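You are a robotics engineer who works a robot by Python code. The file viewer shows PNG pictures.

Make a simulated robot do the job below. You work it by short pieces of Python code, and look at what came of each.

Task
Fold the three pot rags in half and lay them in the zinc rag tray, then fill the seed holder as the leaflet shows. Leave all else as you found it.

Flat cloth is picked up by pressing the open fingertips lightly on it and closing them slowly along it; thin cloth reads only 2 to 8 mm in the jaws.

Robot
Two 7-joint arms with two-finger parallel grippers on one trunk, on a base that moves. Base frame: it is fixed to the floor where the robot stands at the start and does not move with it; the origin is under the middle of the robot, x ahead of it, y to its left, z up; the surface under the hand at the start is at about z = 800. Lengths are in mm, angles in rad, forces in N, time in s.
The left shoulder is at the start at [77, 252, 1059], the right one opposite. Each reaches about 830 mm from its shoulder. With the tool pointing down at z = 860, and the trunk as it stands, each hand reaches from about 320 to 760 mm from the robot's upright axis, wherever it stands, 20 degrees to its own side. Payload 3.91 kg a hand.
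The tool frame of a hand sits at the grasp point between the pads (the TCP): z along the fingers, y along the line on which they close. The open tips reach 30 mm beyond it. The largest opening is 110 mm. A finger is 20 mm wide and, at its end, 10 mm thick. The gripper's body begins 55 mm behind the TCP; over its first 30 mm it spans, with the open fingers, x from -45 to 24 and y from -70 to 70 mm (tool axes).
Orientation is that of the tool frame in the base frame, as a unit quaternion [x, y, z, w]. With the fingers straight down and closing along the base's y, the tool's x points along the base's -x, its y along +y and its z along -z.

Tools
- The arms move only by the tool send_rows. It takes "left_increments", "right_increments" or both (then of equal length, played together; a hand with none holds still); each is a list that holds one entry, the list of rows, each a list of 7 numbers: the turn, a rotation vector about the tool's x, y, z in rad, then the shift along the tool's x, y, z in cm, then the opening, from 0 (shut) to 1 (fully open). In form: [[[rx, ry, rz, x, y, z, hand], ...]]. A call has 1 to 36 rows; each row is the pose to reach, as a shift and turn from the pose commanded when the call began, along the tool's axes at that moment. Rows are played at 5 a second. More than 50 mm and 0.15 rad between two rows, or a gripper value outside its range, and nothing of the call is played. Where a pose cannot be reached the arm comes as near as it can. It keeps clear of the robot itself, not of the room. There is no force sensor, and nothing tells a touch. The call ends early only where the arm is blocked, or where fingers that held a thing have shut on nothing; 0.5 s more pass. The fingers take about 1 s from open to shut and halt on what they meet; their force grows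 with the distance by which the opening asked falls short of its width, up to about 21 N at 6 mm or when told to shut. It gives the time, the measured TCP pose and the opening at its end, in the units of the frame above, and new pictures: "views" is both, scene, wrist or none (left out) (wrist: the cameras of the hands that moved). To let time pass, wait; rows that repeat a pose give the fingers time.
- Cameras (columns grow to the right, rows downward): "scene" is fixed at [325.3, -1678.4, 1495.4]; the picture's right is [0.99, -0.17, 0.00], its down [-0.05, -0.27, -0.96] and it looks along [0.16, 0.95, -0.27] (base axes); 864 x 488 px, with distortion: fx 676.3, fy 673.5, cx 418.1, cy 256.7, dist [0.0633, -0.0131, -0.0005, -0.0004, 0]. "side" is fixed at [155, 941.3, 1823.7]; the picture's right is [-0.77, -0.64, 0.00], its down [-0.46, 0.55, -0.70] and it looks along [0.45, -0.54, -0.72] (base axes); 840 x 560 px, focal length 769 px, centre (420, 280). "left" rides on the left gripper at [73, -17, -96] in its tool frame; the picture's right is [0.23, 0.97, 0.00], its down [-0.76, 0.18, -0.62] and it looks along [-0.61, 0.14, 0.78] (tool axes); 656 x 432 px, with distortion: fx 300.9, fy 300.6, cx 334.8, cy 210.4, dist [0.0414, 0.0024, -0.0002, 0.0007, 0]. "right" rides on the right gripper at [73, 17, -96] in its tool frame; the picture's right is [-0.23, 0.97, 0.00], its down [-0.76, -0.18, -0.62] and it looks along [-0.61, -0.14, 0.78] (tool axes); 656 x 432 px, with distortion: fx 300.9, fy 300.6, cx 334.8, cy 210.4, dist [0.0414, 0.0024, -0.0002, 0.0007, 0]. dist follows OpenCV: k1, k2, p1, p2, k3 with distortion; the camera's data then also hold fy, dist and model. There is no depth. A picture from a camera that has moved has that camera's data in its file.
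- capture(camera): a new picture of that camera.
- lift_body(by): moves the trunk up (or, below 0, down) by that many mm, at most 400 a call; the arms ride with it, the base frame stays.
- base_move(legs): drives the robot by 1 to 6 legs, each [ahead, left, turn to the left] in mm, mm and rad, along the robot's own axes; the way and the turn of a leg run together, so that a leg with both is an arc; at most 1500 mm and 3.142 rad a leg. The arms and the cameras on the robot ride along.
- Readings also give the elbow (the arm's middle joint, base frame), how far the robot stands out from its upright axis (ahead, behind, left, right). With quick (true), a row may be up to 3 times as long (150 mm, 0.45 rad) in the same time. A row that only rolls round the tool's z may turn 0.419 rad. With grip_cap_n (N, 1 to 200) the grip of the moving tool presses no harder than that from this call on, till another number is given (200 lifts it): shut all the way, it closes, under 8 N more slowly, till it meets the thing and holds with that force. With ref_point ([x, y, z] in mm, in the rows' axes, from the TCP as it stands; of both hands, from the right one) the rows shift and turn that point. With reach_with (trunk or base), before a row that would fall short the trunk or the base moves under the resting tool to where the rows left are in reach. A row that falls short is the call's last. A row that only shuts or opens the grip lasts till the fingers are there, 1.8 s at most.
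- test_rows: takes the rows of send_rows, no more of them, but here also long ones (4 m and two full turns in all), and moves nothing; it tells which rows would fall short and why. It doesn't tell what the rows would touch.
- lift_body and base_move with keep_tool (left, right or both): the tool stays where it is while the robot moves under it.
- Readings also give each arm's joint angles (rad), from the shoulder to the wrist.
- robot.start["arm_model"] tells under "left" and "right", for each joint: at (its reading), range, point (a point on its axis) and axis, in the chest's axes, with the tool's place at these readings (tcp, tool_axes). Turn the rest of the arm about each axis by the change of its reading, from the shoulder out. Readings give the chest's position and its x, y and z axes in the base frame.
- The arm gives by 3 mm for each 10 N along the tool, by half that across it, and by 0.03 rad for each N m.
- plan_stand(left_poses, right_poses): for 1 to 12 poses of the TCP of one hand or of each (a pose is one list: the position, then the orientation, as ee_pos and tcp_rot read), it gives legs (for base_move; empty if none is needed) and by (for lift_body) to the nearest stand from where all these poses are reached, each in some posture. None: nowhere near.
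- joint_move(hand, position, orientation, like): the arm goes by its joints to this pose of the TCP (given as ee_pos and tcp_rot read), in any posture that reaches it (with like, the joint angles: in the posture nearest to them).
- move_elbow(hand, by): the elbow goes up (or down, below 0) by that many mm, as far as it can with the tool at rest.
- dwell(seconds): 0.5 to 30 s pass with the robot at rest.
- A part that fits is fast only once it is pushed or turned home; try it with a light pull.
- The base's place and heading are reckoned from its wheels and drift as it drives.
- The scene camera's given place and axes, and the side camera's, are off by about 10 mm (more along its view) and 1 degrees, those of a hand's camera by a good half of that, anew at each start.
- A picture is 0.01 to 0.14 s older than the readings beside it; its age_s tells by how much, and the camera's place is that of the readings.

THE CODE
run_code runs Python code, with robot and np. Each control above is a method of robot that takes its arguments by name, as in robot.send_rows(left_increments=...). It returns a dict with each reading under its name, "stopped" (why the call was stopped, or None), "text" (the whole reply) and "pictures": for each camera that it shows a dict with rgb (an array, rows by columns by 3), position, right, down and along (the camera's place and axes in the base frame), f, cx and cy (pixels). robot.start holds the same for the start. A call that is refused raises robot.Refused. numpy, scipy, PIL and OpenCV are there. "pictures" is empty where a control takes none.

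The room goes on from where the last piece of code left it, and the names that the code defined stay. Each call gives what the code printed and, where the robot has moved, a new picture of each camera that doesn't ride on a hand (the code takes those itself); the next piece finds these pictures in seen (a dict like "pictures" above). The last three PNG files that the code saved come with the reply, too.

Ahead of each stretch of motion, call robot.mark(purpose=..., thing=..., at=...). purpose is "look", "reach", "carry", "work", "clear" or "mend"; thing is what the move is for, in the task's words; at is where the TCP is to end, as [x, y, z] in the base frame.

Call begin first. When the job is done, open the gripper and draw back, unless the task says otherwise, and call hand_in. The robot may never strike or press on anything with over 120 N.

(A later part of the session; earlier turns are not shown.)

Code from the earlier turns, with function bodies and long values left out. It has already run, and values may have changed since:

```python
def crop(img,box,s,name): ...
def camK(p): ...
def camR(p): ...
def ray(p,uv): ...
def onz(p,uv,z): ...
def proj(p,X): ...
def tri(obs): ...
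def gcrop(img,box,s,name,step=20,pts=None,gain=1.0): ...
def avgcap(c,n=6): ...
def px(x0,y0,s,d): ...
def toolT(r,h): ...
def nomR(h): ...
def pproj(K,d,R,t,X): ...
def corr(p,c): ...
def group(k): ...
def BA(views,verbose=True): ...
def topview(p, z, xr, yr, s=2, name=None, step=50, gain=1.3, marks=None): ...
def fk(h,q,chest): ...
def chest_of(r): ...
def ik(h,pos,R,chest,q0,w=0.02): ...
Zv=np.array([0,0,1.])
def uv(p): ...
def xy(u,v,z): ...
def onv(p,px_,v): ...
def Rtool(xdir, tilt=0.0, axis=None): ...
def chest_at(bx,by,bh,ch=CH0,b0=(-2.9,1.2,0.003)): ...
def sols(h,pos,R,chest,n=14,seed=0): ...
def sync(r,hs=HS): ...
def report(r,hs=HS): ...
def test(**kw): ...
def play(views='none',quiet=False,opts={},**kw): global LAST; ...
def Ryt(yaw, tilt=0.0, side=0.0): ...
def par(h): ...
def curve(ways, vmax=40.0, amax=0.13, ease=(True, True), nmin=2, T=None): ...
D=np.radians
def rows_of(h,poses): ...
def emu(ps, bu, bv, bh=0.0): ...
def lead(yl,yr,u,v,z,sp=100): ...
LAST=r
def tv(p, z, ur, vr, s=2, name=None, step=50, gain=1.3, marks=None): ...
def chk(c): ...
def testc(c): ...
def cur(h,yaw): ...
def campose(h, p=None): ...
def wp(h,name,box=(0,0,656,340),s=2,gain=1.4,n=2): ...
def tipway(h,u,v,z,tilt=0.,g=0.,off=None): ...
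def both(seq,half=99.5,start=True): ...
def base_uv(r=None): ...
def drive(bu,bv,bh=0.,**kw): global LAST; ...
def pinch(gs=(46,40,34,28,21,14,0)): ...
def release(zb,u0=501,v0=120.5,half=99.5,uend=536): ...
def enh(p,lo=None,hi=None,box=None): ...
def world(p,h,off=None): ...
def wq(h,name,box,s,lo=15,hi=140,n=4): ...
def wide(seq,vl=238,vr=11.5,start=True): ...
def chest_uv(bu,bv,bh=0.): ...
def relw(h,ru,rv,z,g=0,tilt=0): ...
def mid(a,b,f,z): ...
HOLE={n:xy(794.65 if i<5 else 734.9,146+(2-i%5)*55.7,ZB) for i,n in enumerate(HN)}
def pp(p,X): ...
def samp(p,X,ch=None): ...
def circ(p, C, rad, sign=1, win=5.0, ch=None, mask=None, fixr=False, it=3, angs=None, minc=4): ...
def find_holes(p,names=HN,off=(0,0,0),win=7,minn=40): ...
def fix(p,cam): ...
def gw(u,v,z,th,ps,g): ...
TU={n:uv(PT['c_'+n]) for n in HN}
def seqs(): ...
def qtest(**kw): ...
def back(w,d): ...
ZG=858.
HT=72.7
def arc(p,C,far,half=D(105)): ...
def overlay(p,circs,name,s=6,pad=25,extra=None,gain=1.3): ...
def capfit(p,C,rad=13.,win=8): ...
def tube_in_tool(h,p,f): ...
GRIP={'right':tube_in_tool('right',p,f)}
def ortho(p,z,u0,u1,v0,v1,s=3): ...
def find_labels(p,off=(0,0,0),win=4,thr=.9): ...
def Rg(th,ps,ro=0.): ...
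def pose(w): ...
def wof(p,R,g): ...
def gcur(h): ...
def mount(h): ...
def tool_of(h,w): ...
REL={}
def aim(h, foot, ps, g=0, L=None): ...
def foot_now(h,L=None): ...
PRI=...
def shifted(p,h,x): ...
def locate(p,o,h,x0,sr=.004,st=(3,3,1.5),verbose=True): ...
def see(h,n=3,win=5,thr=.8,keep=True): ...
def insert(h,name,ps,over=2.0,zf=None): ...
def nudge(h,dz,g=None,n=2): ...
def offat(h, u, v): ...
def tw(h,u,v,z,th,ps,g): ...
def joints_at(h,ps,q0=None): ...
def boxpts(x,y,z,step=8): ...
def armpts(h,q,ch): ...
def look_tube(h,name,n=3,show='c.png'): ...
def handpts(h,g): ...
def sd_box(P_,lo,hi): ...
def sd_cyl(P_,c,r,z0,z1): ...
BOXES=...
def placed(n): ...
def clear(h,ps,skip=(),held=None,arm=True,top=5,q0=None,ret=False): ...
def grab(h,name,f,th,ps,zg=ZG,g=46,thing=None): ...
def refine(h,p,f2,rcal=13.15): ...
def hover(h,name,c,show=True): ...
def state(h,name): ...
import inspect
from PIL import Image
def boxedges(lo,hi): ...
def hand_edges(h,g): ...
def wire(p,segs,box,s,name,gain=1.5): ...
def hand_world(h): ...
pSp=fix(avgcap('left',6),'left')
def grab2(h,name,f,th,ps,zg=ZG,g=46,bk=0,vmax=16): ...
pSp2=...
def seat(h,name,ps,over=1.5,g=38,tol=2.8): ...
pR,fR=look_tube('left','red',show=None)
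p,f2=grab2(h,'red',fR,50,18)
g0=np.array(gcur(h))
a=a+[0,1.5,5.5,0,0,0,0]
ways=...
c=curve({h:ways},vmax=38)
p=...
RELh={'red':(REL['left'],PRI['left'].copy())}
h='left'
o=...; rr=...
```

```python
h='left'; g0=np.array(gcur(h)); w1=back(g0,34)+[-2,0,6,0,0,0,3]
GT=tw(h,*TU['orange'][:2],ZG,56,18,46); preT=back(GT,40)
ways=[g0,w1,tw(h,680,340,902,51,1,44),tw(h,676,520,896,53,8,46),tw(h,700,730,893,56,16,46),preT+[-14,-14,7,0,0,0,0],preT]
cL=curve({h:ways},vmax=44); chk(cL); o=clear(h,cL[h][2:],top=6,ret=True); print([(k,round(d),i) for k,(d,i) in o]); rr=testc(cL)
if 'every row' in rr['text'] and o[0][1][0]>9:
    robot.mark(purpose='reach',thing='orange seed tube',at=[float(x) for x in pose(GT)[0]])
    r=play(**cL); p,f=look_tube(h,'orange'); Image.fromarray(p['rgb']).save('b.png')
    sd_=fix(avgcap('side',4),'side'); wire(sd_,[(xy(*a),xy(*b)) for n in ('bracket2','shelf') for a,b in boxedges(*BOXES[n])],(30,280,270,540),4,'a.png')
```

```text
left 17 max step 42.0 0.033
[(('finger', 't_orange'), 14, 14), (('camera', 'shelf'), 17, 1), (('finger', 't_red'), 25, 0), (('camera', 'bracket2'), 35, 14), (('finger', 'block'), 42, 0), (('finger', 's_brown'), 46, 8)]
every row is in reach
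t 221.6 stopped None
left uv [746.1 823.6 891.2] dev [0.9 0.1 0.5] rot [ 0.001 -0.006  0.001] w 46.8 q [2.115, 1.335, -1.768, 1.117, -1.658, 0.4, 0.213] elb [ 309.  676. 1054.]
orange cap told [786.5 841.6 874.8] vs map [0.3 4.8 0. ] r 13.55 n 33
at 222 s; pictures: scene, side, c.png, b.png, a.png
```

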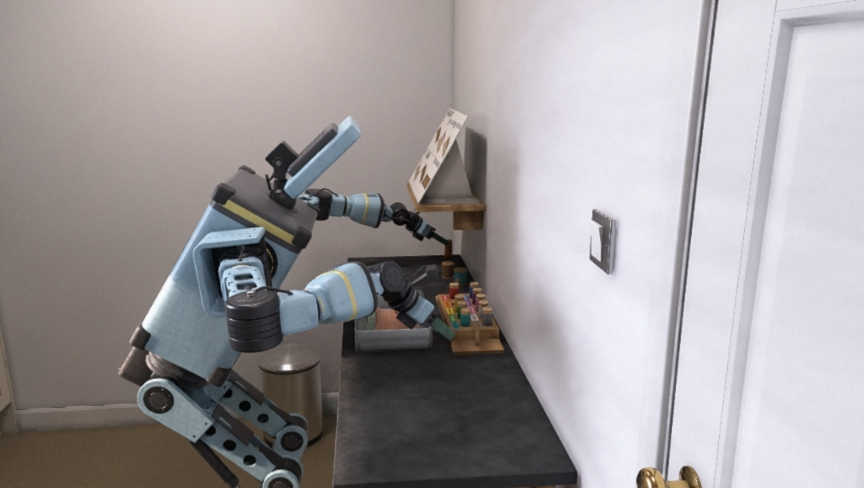

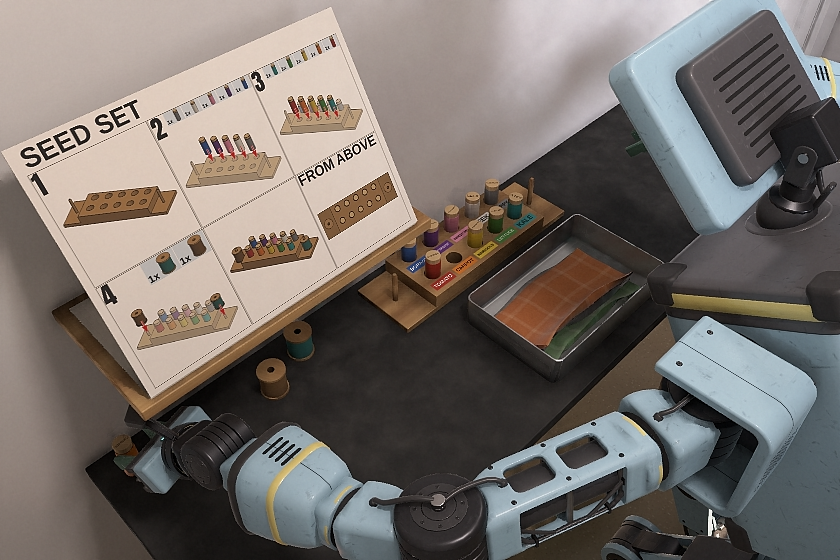

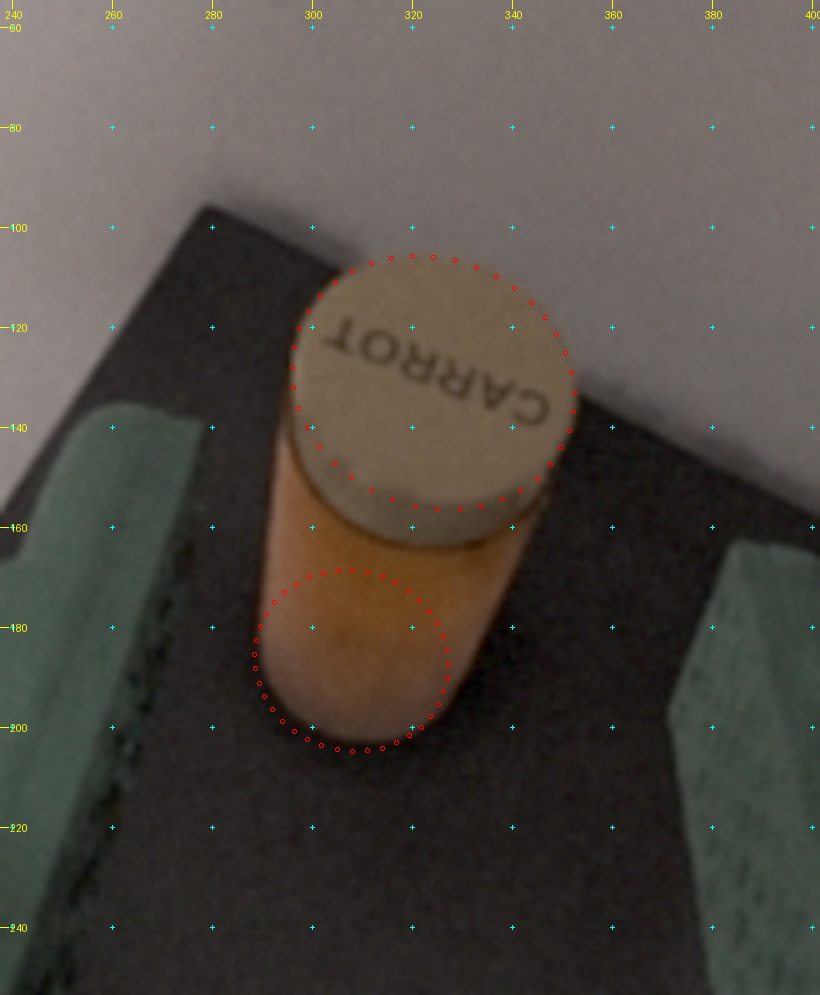

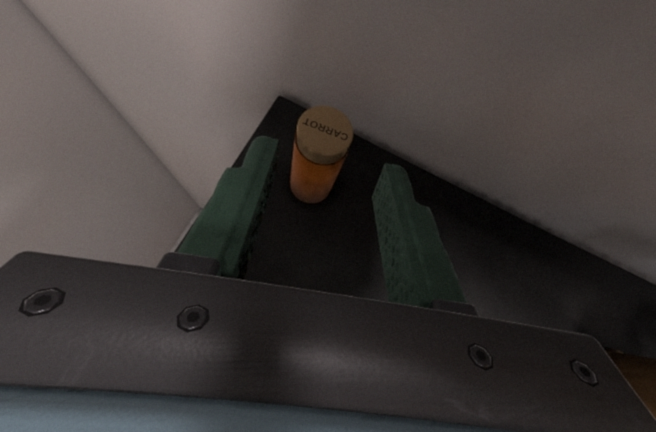

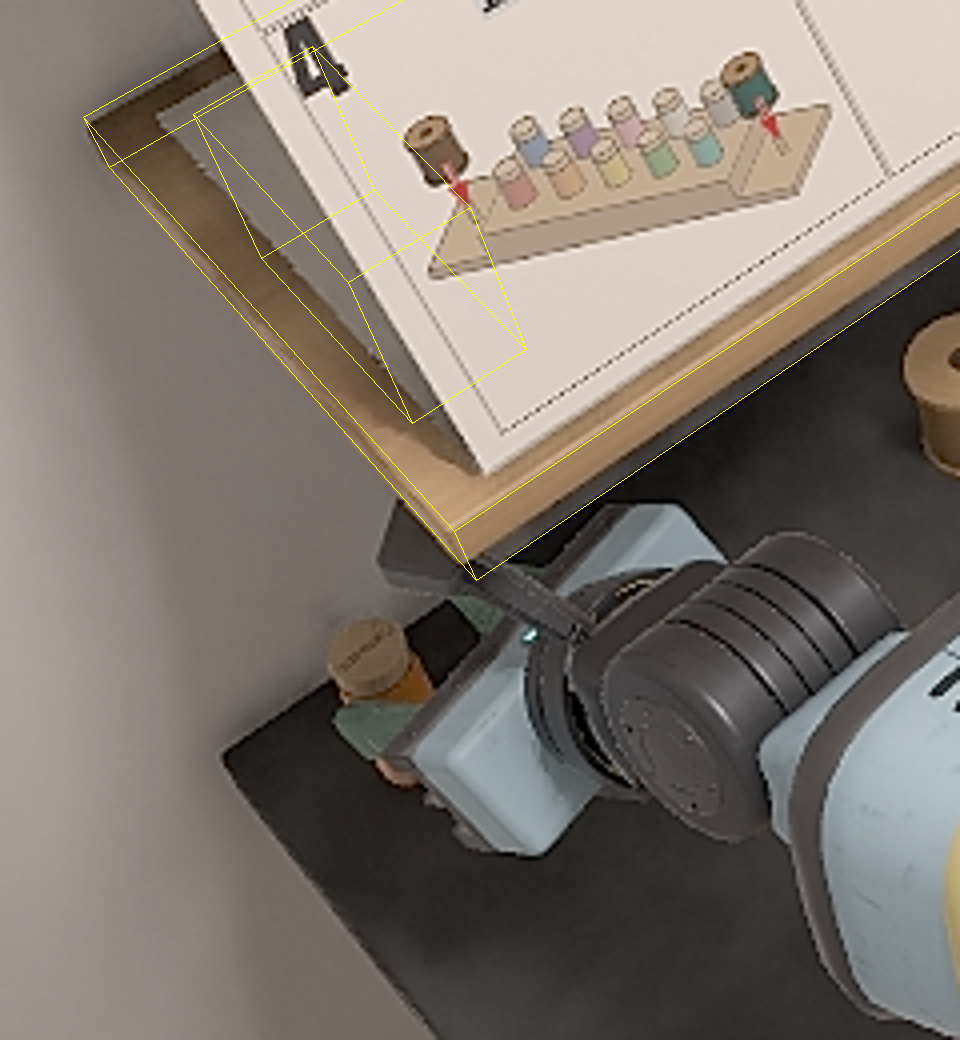

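```python
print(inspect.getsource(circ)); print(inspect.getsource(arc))
p=fix(avgcap(h,8),h)
for ch in ((1,0,-1),(1,.3,-1.3),(1,.2,-1.0)):
    f=circ(p,f[0],13.4,sign=-1,win=3,it=4,angs=arc(p,f[0],True,D(115)),ch=ch); print(ch,uv(f[0]).round(2),f[1:])
overlay(p,[f[:2],(f[0]-HT*Zv,13.6)],'c.png',s=6,pad=30,gain=1.8)
```

```text
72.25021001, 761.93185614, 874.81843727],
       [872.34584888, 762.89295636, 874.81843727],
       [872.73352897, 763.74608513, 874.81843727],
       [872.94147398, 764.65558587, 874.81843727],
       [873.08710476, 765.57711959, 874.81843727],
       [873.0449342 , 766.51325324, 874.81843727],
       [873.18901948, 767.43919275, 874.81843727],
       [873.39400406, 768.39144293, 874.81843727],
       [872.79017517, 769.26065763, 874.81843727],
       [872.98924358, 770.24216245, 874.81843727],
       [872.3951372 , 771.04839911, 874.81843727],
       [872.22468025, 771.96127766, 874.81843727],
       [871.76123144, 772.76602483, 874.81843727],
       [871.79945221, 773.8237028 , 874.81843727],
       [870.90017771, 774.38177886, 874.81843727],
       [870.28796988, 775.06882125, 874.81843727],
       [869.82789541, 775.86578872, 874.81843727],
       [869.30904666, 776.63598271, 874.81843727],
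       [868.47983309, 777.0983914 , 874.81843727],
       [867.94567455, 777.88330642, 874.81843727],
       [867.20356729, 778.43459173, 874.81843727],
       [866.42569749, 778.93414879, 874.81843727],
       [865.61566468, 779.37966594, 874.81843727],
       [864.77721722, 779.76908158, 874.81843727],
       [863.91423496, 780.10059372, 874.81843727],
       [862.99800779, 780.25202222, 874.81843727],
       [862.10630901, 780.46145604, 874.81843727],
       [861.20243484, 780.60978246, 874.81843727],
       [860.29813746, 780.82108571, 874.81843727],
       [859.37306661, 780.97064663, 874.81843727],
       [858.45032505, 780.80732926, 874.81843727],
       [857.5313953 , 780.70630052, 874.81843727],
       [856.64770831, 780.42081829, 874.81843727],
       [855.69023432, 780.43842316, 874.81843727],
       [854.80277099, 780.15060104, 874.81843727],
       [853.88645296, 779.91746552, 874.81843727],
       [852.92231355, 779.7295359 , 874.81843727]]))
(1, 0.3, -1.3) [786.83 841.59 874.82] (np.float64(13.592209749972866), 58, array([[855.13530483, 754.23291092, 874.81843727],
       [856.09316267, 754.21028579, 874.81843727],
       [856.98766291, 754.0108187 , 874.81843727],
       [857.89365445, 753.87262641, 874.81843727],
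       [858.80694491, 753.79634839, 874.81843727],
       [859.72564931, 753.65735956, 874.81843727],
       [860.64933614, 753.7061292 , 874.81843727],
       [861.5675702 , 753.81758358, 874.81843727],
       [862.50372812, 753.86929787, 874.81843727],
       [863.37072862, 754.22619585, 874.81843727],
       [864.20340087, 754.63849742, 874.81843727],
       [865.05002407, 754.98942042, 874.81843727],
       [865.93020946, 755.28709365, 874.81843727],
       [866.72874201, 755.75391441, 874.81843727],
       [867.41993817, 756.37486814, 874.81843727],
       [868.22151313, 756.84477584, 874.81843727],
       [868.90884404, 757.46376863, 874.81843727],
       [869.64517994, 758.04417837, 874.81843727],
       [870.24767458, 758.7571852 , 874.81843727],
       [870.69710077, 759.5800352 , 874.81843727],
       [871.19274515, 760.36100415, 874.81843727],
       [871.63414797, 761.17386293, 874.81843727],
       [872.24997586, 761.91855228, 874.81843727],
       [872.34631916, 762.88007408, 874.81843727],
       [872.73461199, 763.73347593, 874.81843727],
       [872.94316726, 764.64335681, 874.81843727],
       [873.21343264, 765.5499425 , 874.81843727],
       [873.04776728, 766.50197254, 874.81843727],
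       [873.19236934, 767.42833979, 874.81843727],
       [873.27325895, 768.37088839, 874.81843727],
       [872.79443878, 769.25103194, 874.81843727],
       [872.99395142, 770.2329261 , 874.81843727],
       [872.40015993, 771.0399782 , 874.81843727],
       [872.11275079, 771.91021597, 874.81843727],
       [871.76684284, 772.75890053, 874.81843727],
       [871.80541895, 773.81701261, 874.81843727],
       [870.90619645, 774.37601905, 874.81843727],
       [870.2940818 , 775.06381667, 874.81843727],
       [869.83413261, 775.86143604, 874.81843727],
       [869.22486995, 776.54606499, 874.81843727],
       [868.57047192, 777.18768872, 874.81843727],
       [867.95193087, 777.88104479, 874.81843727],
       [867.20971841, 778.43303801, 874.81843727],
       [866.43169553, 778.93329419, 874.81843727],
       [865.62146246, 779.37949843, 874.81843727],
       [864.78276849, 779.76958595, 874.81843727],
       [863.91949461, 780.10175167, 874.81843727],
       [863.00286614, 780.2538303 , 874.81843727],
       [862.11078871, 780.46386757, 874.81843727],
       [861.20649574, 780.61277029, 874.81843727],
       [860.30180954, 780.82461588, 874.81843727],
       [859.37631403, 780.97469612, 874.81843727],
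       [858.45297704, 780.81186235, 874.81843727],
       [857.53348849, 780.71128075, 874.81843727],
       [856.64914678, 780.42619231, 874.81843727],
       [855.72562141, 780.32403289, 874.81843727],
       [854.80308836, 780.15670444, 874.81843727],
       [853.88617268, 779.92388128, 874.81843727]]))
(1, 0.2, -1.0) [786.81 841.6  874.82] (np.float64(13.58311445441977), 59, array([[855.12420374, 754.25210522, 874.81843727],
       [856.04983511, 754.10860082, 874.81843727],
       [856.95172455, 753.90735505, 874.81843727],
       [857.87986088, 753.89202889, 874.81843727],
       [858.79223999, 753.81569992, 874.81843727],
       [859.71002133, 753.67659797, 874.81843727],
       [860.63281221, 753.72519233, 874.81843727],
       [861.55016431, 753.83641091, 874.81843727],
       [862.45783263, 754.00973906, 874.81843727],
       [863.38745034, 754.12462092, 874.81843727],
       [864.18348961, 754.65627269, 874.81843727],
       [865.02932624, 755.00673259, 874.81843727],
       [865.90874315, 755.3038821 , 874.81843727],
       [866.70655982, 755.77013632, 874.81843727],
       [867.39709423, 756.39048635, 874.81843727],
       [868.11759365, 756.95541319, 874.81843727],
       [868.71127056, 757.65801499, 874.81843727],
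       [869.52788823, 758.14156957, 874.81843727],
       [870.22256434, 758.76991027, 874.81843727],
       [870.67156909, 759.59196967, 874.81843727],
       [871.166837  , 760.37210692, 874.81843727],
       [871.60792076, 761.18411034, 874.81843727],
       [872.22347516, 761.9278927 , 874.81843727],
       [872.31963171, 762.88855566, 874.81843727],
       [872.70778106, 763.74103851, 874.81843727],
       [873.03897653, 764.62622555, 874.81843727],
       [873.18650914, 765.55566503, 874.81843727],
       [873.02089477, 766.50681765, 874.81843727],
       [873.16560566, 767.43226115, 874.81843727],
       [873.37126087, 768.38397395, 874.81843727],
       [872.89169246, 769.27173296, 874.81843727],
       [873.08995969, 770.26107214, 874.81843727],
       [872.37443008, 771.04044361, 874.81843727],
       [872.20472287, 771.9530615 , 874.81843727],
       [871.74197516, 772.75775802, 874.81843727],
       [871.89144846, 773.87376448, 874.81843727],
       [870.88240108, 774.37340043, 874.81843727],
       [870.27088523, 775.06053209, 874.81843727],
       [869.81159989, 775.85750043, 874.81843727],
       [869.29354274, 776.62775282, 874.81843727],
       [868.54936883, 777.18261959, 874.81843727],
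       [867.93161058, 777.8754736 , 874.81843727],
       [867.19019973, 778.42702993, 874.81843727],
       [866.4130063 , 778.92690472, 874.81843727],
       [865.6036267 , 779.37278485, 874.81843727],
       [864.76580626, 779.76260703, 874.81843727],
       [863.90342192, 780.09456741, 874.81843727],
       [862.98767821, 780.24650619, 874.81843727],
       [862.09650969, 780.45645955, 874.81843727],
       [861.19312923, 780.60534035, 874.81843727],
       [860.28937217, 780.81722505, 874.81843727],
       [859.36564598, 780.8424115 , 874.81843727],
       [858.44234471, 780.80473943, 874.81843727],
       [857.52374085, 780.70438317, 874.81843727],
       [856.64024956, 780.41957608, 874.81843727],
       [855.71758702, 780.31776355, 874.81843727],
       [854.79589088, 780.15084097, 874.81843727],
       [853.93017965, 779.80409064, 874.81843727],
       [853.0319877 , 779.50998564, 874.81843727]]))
at 222 s; pictures: c.png
```

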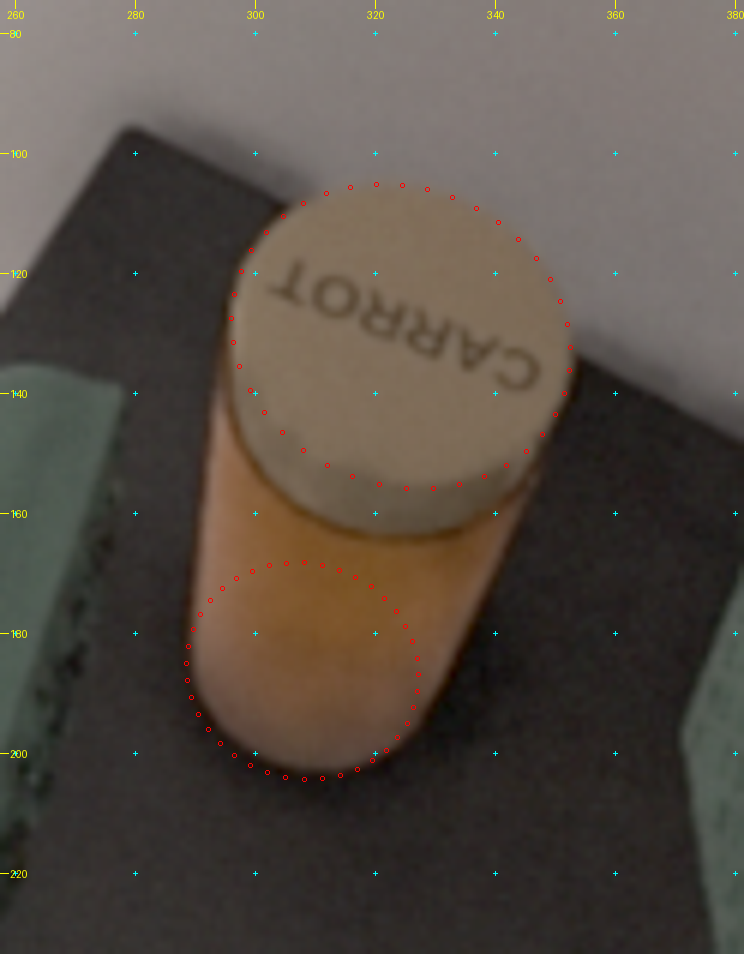

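```python
c0=np.array(p['position']); C=c0+(f[0]-c0)*13.27/f[1]; print(uv(C).round(1))
p,f2=grab2(h,'orange',(C,),56,18)
p=fix(avgcap(h,8),h); f2=circ(p,f2[0],13.2,sign=-1,win=3,it=4,angs=arc(p,f2[0],True,D(115)),ch=(1,.2,-1.0)); print(uv(f2[0]).round(2),f2[1:3])
refine(h,p,f2,rcal=13.22)
t,R=campose(h,p['told']); top=t+R@GRIP[h][0]
overlay(p,[(top,13.2),(top-HT*Zv,13.65)],'c.png',s=6,pad=30,gain=1.8)
```

```text
[785.  841.2 877.7]
left clearances: ['camera/bracket2 27 @0', 'finger/wall 27 @1', 'body/t_orange 41 @1']
t 223.5 stopped None
left uv [776.4 838.1 871.2] dev [ 0.9 -0.1  0. ] rot [ 0.002 -0.005  0.004] w 26.7 q [2.002, 1.185, -1.688, 0.846, -1.367, 0.375, -0.096] elb [ 354.  657. 1038.]
grip [10.9  -0.67  4.94] [ 0.832 -0.001 -0.555] r 13.17 58 moved [0.5 0.  0. ]
[785.54 841.23 877.68] (np.float64(13.200503730208567), 60)
refined grip [10.83 -0.64  5.1 ]
at 224 s; pictures: scene, side, c.png
```

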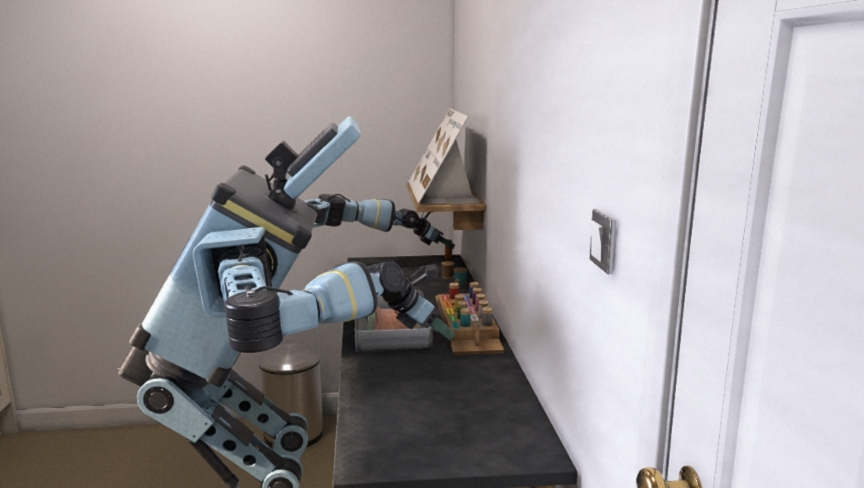

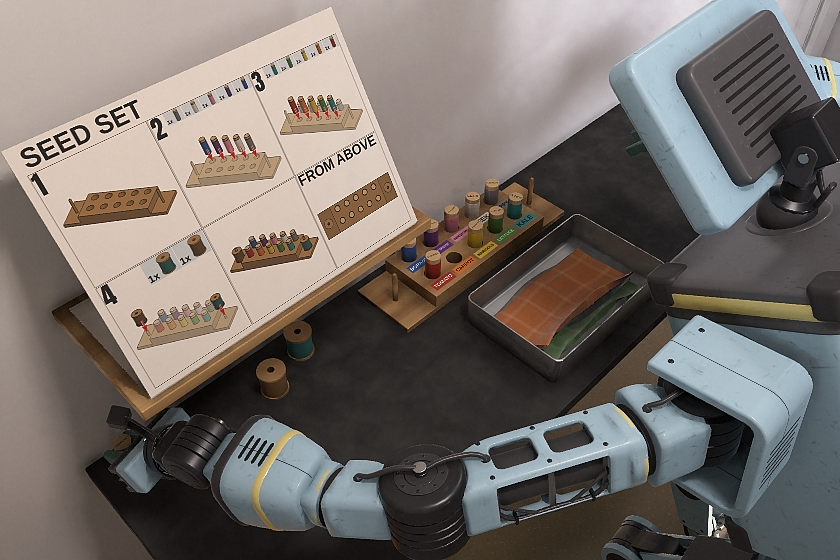

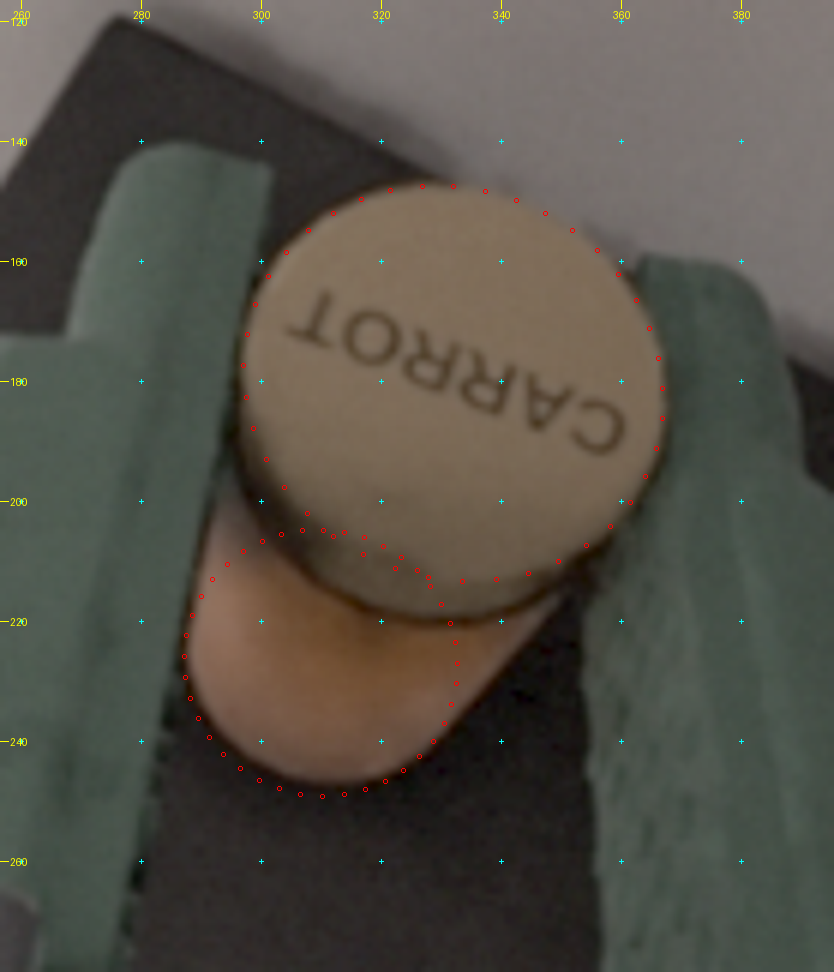

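```python
th=np.arctan2(GRIP[h][1][0],-GRIP[h][1][2])-D(.75); GRIP[h]=(GRIP[h][0],np.array([np.sin(th),0,-np.cos(th)])); print(np.degrees(th))
g0=np.array(gcur(h)); a=np.array(aim(h,HOLE['orange']+7*Zv,-3))+[0,0,.7,0,0,0,0]
ways=[g0,g0+[-8,-5,16,0,0,0,0],tw(h,720,765,888,56,16,0),tw(h,680,600,892,56,10,0),tw(h,672,430,900,56,4,0),tw(h,672,335,915,56,0,0),tw(h,680,255,934,56,-2,0),tw(h,700,210,926,56,-3,0),a+[-7,1,5,0,0,0,0],a]
c=curve({h:ways},vmax=40); chk(c); o=clear(h,c[h],held=(13.7,HT),skip=[('held','table')],top=7,ret=True); print([(k,round(d),i) for k,(d,i) in o]); rr=testc(c)
clear(h,[pose(a+[0,0,-38,0,0,0,36])],top=5)
if 'every row' in rr['text'] and o[0][1][0]>4.5 and o[1][1][0]>9 and abs(LAST[h+'_gripper_width']-26.7)<1: p,w=hover(h,'orange',c)
```

```text
55.5457162193314
left 21 max step 37.9 0.03
[(('held', 'block'), 9, 20), (('camera', 'shelf'), 17, 14), (('finger', 't_yellow'), 20, 20), (('finger', 't_red'), 21, 20), (('camera', 'bracket2'), 25, 0), (('held', 'tray'), 26, 16), (('held', 't_red'), 27, 17)]
every row is in reach
left clearances: ['finger/t_yellow 7 @0', 'finger/t_red 7 @0', 'finger/block 12 @0', 'block/tray 15 @0', 'finger/t_purple 29 @0']
t 228.1 stopped None
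left uv [729.4 209.6 918.2] dev [ 1.1 -0.1 -0.6] rot [-0.003  0.001 -0.004] w 26.7 q [2.201, 0.564, -1.754, 2.004, -2.574, 1.33, 1.614] elb [ 501.  513. 1074.]
left told-true [4.3 7.8 3.4] rot [ 0.53  0.09 -0.63] rms px 0.15 [] 15 labels
foot-hole [ 0.12 -0.06  8.31] tilt [-0.04  0.17]
cap moved [-0.    0.22 -0.  ] 13.15 60
at 228 s; pictures: scene, side, a.png
```

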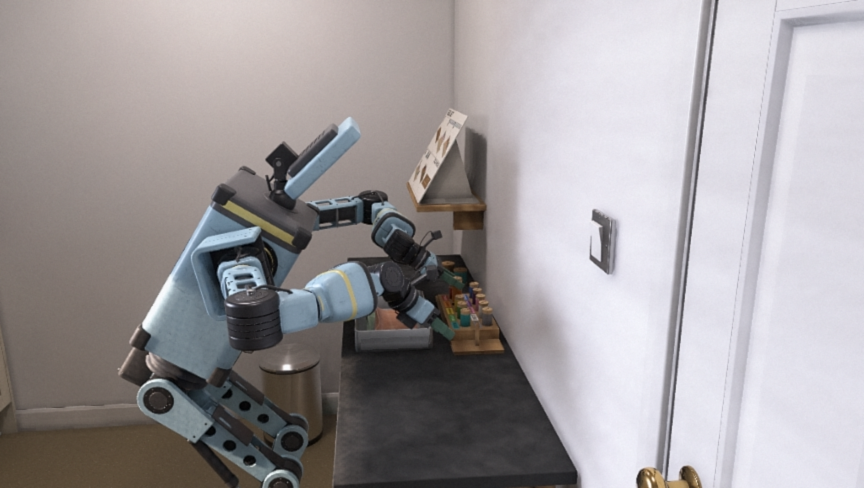

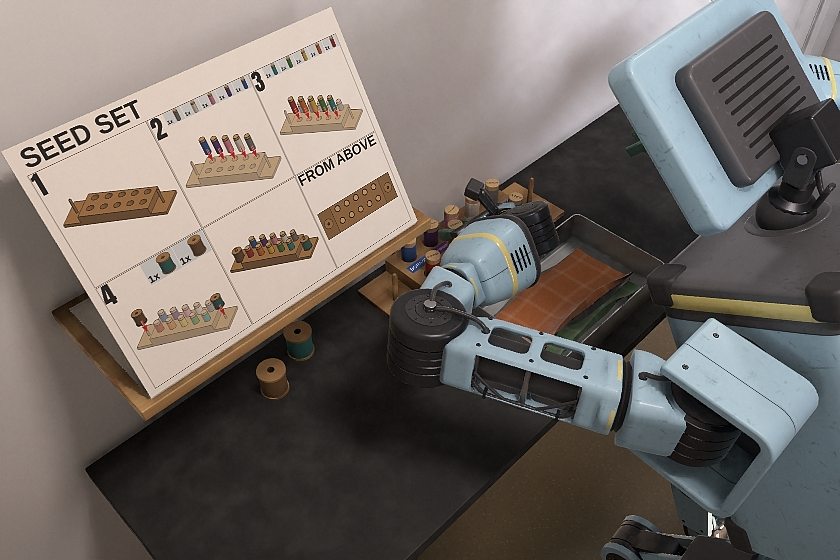

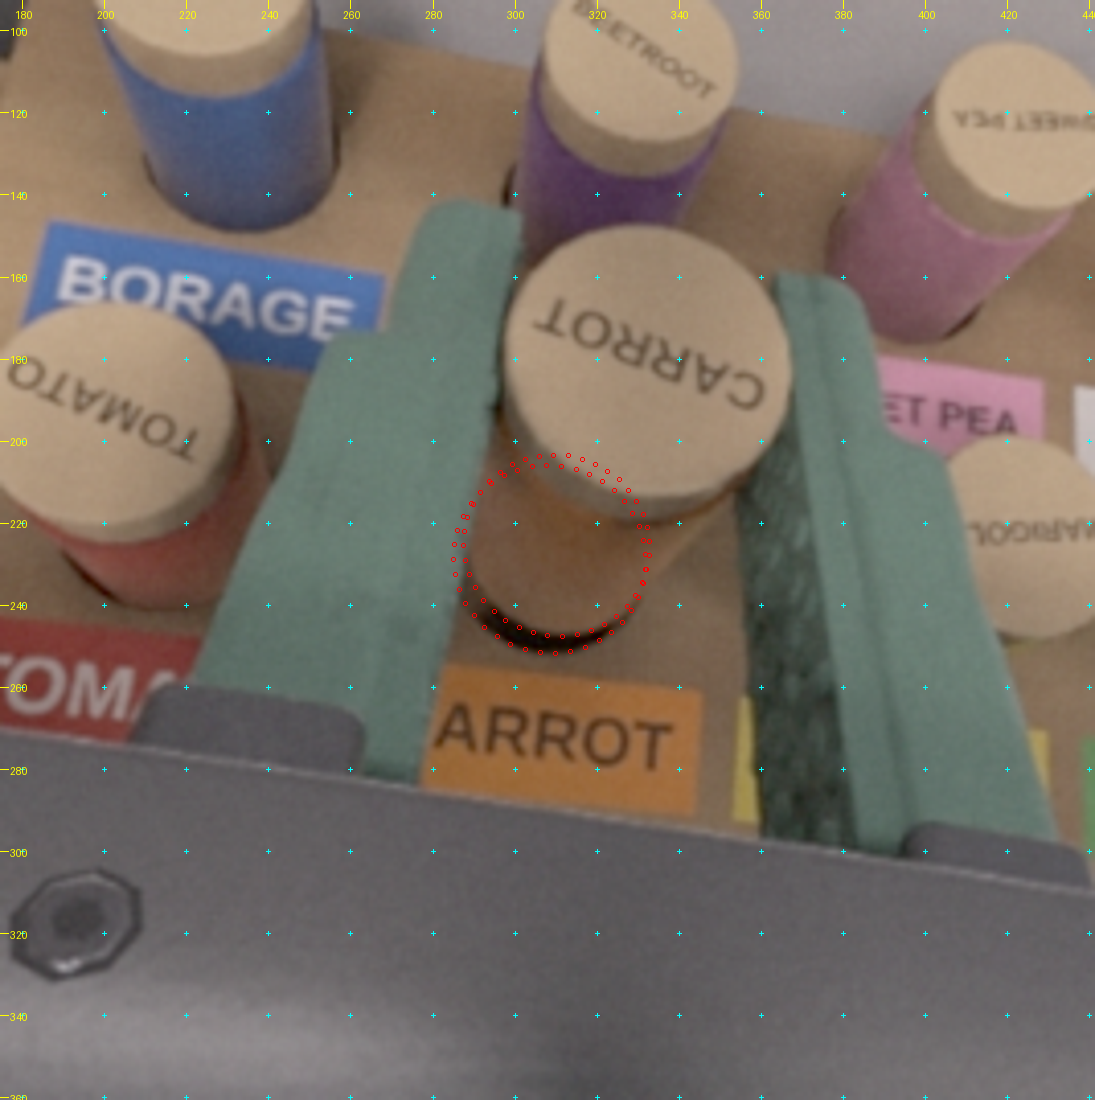

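```python
RELh['orange']=(REL['left'],PRI['left'].copy())
ok=seat('left','orange',-3,over=1.3,g=36)
REL['left']=RELh['orange'][0]
gcrop(pSp,(110,70,245,205),8,'a.png',gain=1.8); gcrop(pR,(435,105,570,215),8,'b.png',gain=1.8)
am=robot.start['arm_model']['left']; print([(j['range']) for j in (am['joints'] if isinstance(am,dict) and 'joints' in am else am)] if not isinstance(am,str) else am)
```

```text
left 8 max step 7.0 0.005
t 230.1 stopped None
left uv [729.3 209.7 881.2] dev [1.  0.1 1.3] rot [ 0.003 -0.005  0.   ] w 26.7 q [2.136, 0.552, -1.798, 1.983, -2.667, 1.314, 1.653] elb [ 503.  509. 1054.]
cam dev [ 0.4 -0.   1.2]
left told-true [4.6 7.8 3.1] rot [ 0.5   0.04 -0.64] rms px 0.2 [] 14 labels
foot [ -0.2    0.55 -28.39] 811.41 [-0.26 -0.33] cap print moved px [0 0] 0.98 dz 1.3
t 230.8 stopped None
left uv [728.7 209.7 879.3] dev [ 0.4  0.2 -0.6] rot [ 0.003 -0.005  0.   ] w 35.7 q [2.133, 0.55, -1.799, 1.983, -2.67, 1.314, 1.655] elb [ 503.  509. 1052.]
Traceback (most recent call last):
  File "code115", line 5, in <module>
    am=robot.start['arm_model']['left']; print([(j['range']) for j in (am['joints'] if isinstance(am,dict) and 'joints' in am else am)] if not isinstance(am,str) else am)
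                                                 ~^^^^^^^^^
TypeError: string indices must be integers, not 'str'
at 231 s; pictures: scene, side, a.png, b.png
```

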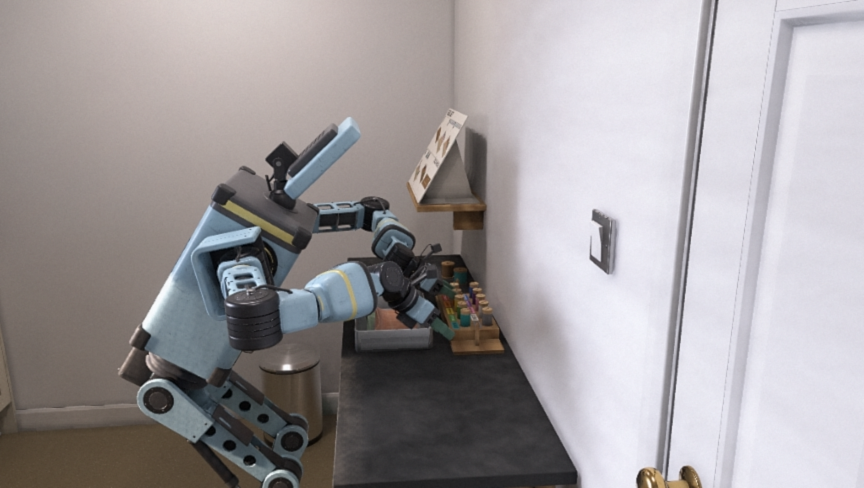

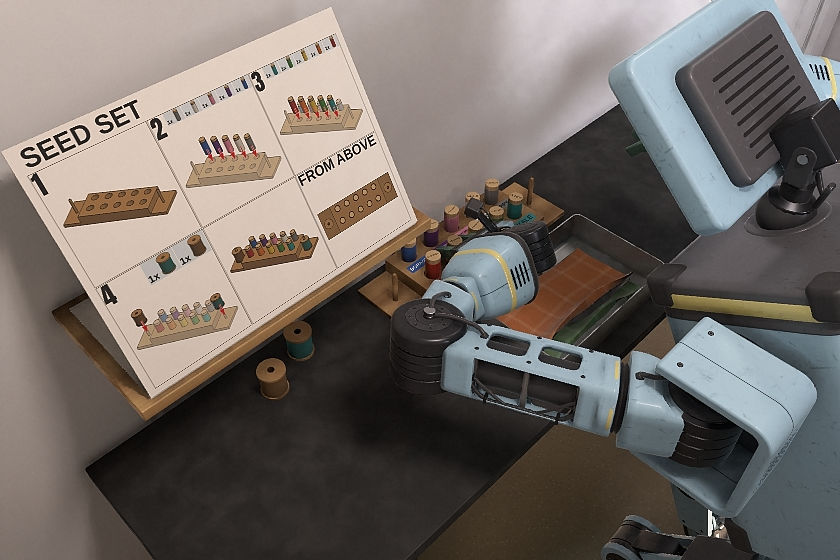

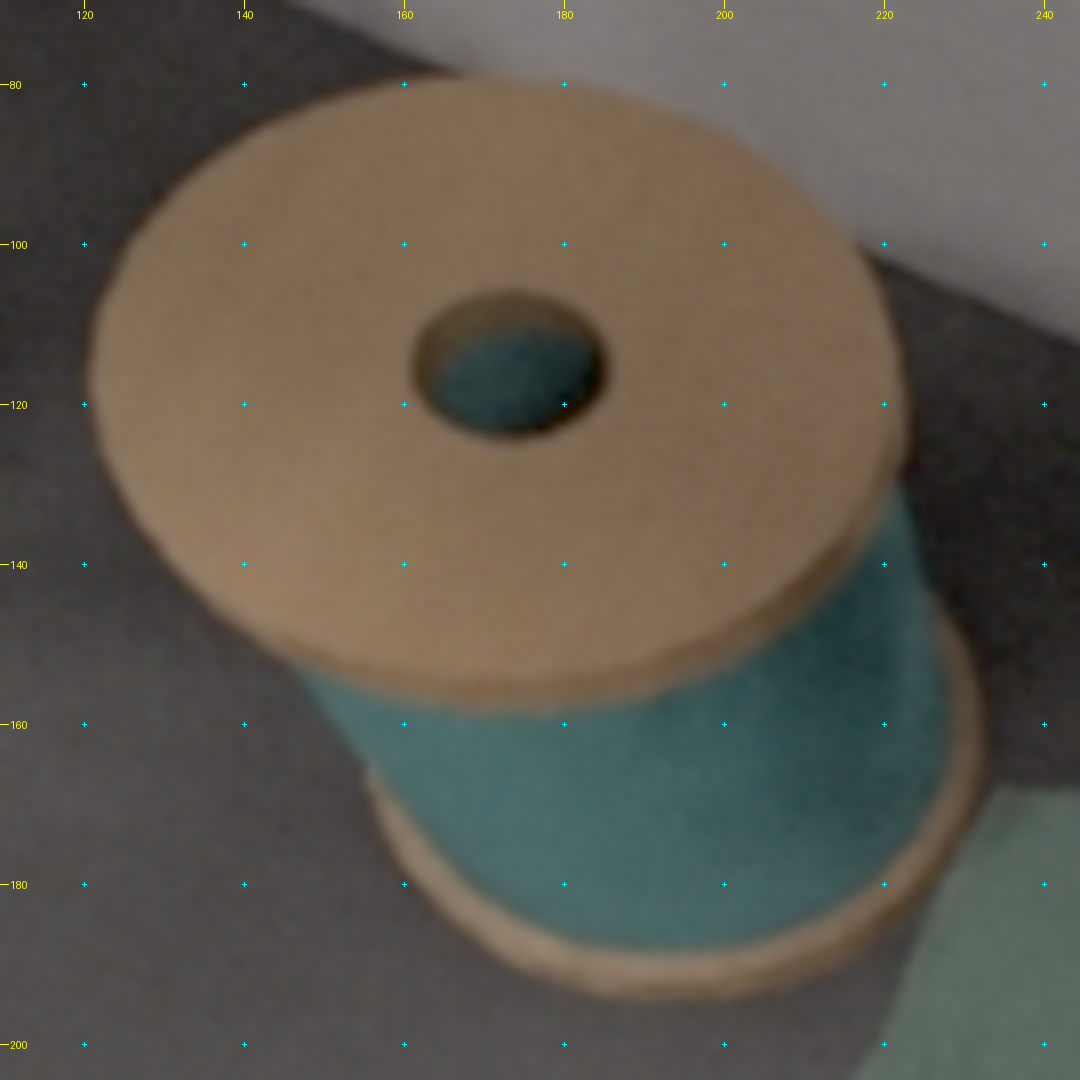

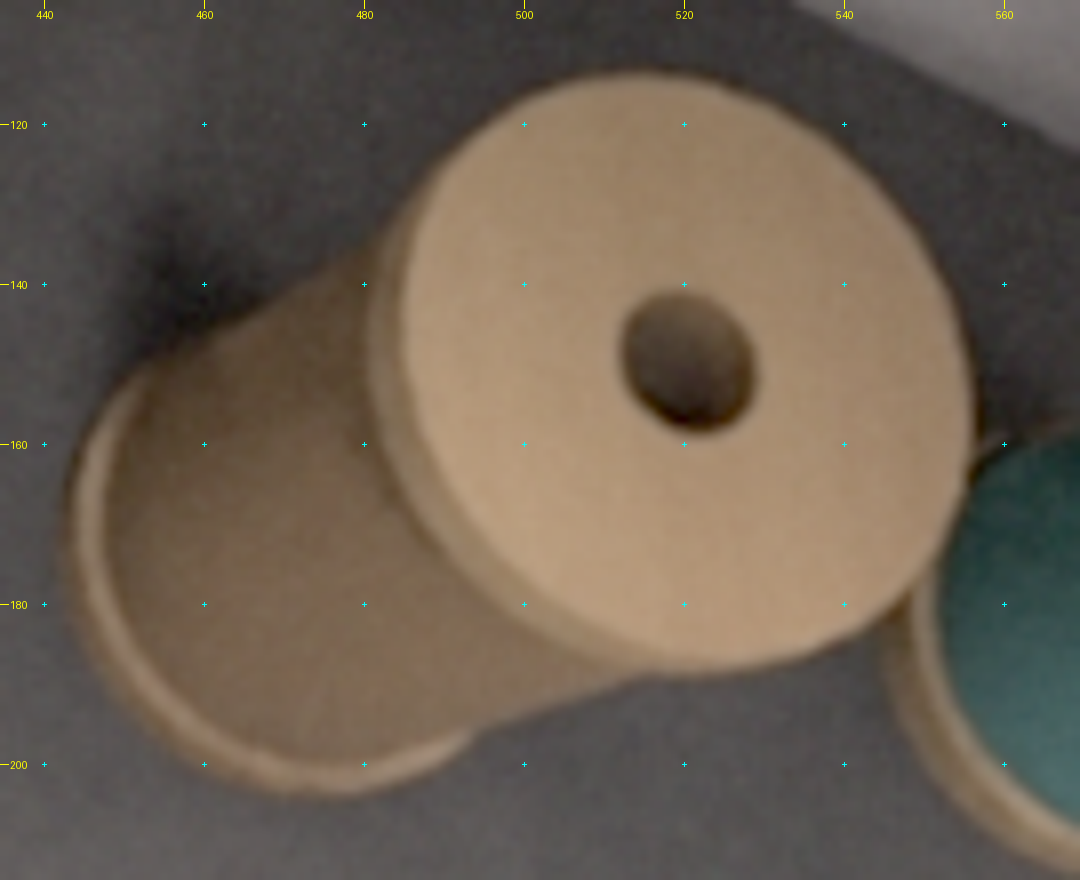

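```python
am=robot.start['arm_model']['left']; print({k:(v if k=='range' else type(v)) for k,v in am.items()})
def spoolfit(p,C,win=5,foot=True,HS_=52.):
    a=circ(p,C,22,sign=-1,win=win,it=4,angs=arc(p,C,True,D(110)),ch=(1,.2,-.6))
    b=circ(p,a[0],5.4,sign=1,win=2,it=4,ch=(1,.5,0))
    out=[a,b]
    if foot:
        F=a[0]-HS_*Zv; out.append(circ(p,F,22,sign=-1,win=2.5,it=4,angs=arc(p,F,False,D(60)),ch=(1,.2,-.6)))
    return out
for p_,C in ((pSp,xy(792,527,854.3)),(pR,xy(757,604,855))):
    o=spoolfit(p_,C)
    for x in o: print(None if x is None else (uv(x[0]).round(2),round(x[1],2),x[2]))
```

```text
{'at': <class 'list'>, 'range': [[-1.15192, 2.96706], [-0.40143, 2.56563], [-2.56563, 2.56563], [0.03491, 2.51327], [-2.86234, 2.86234], [-2.00713, 2.00713], [-3.00197, 3.00197]], 'point': <class 'list'>, 'axis': <class 'list'>, 'slides': <class 'list'>, 'tcp': <class 'list'>, 'tool_axes': <class 'list'>}
(array([791.05, 523.92, 854.3 ]), np.float64(22.67), 56)
(array([791.12, 524.08, 854.3 ]), np.float64(5.68), 72)
(array([791.07, 524.72, 802.3 ]), np.float64(21.45), 43)
(array([758.33, 604.12, 855.  ]), np.float64(23.08), 60)
(array([758.06, 604.33, 855.  ]), np.float64(5.74), 72)
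(array([757.6 , 603.48, 803.  ]), np.float64(20.76), 40)
at 231 s; pictures: none, as the robot has not moved
```

```python
sd_=fix(avgcap('side',8),'side'); gcrop(sd_,(245,310,325,410),10,'a.png',step=10,gain=1.6)
gcrop(pSp2,(20,0,320,110),4,'b.png',gain=1.8); gcrop(pR,(536,120,656,230),8,'c.png',gain=1.8)
```

```text
at 231 s; pictures: a.png, b.png, c.png
```

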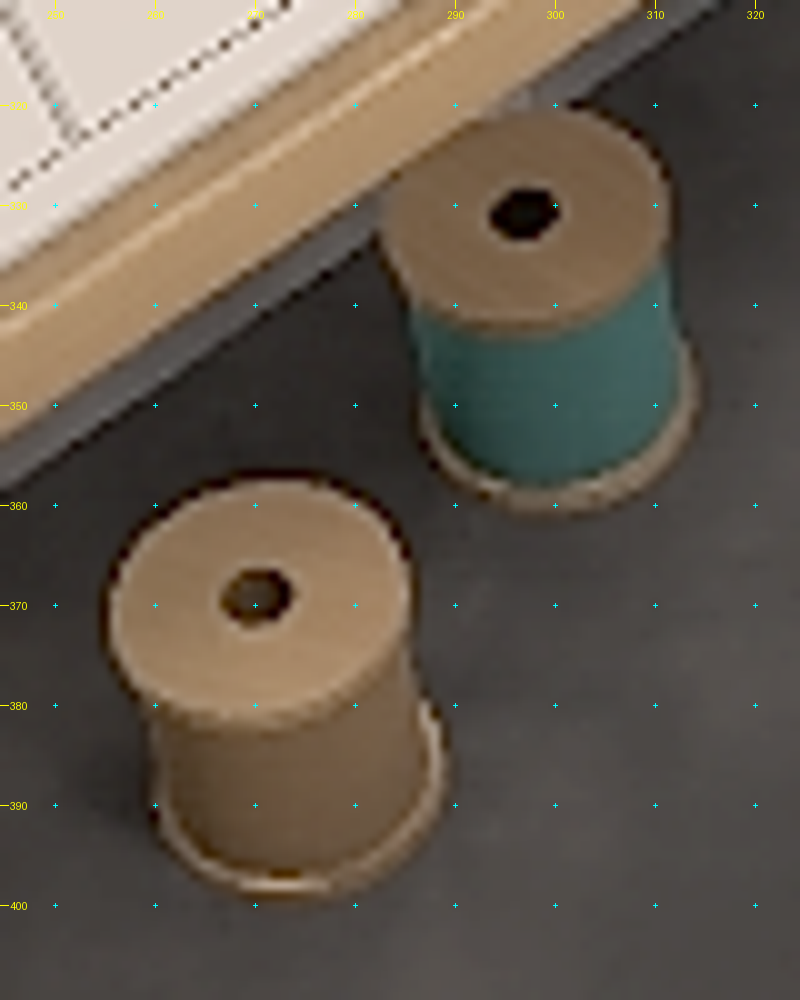

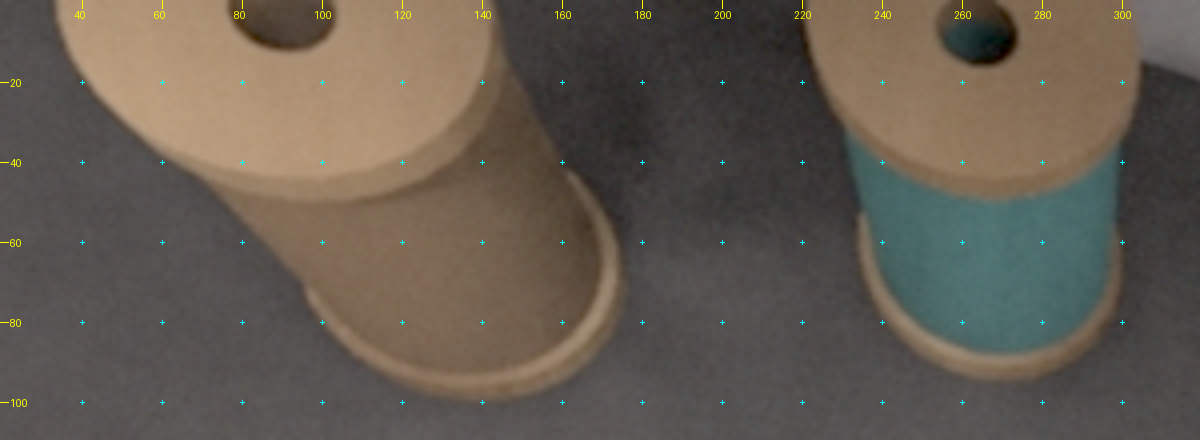

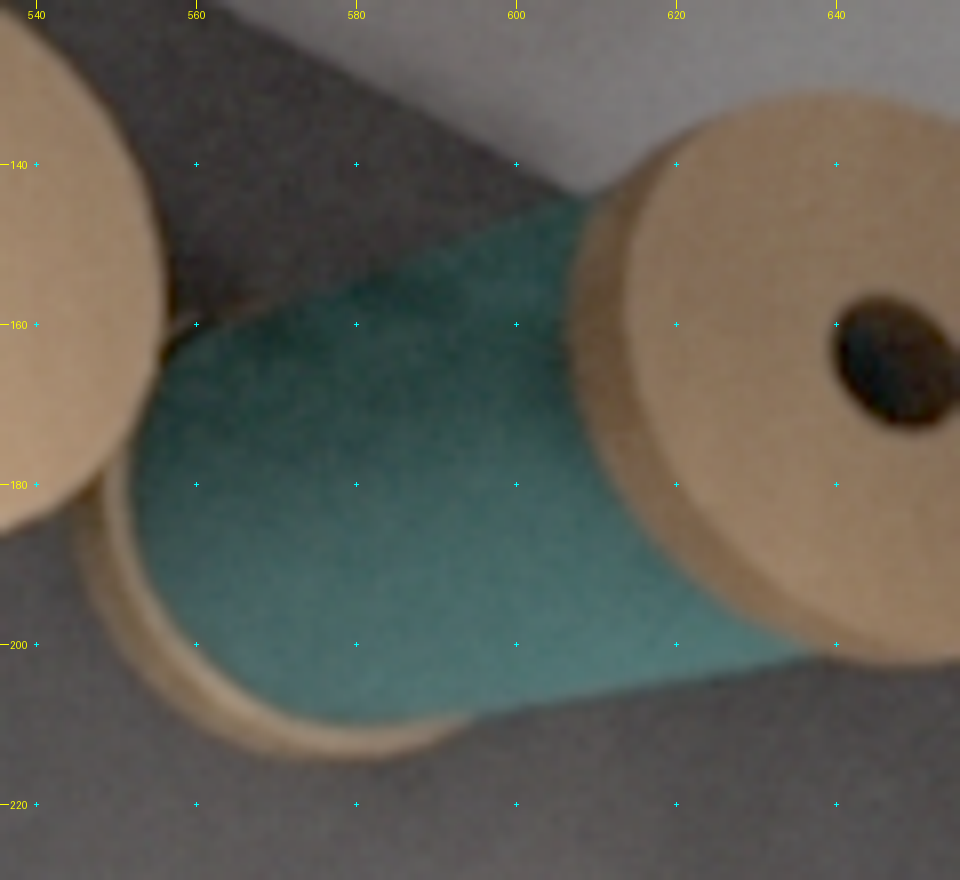

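```python
X,e=tri([(pSp,np.array([173.2,114.8])),(pSp2,np.array([263.6,6.8])),(pR,np.array([647.6,164.8]))]); print(uv(X).round(1),e)
X2,e=tri([(pSp,np.array([173.2,114.8])),(pSp2,np.array([263.6,6.8]))]); print(uv(X2).round(1),e)
print([uv(np.array(q['position'])).round(0) for q in (pSp,pSp2,pR)])
def spool_ov(p,top,Rf,H,tf,name,rb=5.6,s=7):
    overlay(p,[(top,Rf),(top,rb),(top-tf*Zv,Rf),(top-(H-tf)*Zv,Rf),(top-H*Zv,Rf)],name,s=s,pad=10,gain=1.8)
for z in (855.,):
    o=spoolfit(pSp,np.ravel(onz(pSp,(173.2,114.8),z)),foot=False); print(z,o[0][1],o[1][1]); spool_ov(pSp,o[1][0],o[0][1],z-802.3,4.3,'a.png',o[1][1])
    o=spoolfit(pR,np.ravel(onz(pR,(520.4,149.8),z+1.2)),foot=False); print(z,o[0][1],o[1][1]); spool_ov(pR,o[1][0],o[0][1],z-802.3,4.3,'b.png',o[1][1])
gcrop(pSp2,(485,120,605,190),9,'c.png',step=10,gain=1.6)
```

```text
[791.6 524.6 854.3] [array([-0.3, -0.8]), array([ 0.5, -2. ]), array([-2. ,  1.8])]
[792.1 525.2 852.5] [array([0.1, 0.3]), array([-0.1, -0.3])]
[array([716., 438., 995.]), array([ 651.,  478., 1006.]), array([ 632.,  698., 1006.])]
855.0 22.570623879283115 5.6463082341997195
855.0 22.88604166356668 5.693989232512076
at 231 s; pictures: a.png, b.png, c.png
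```

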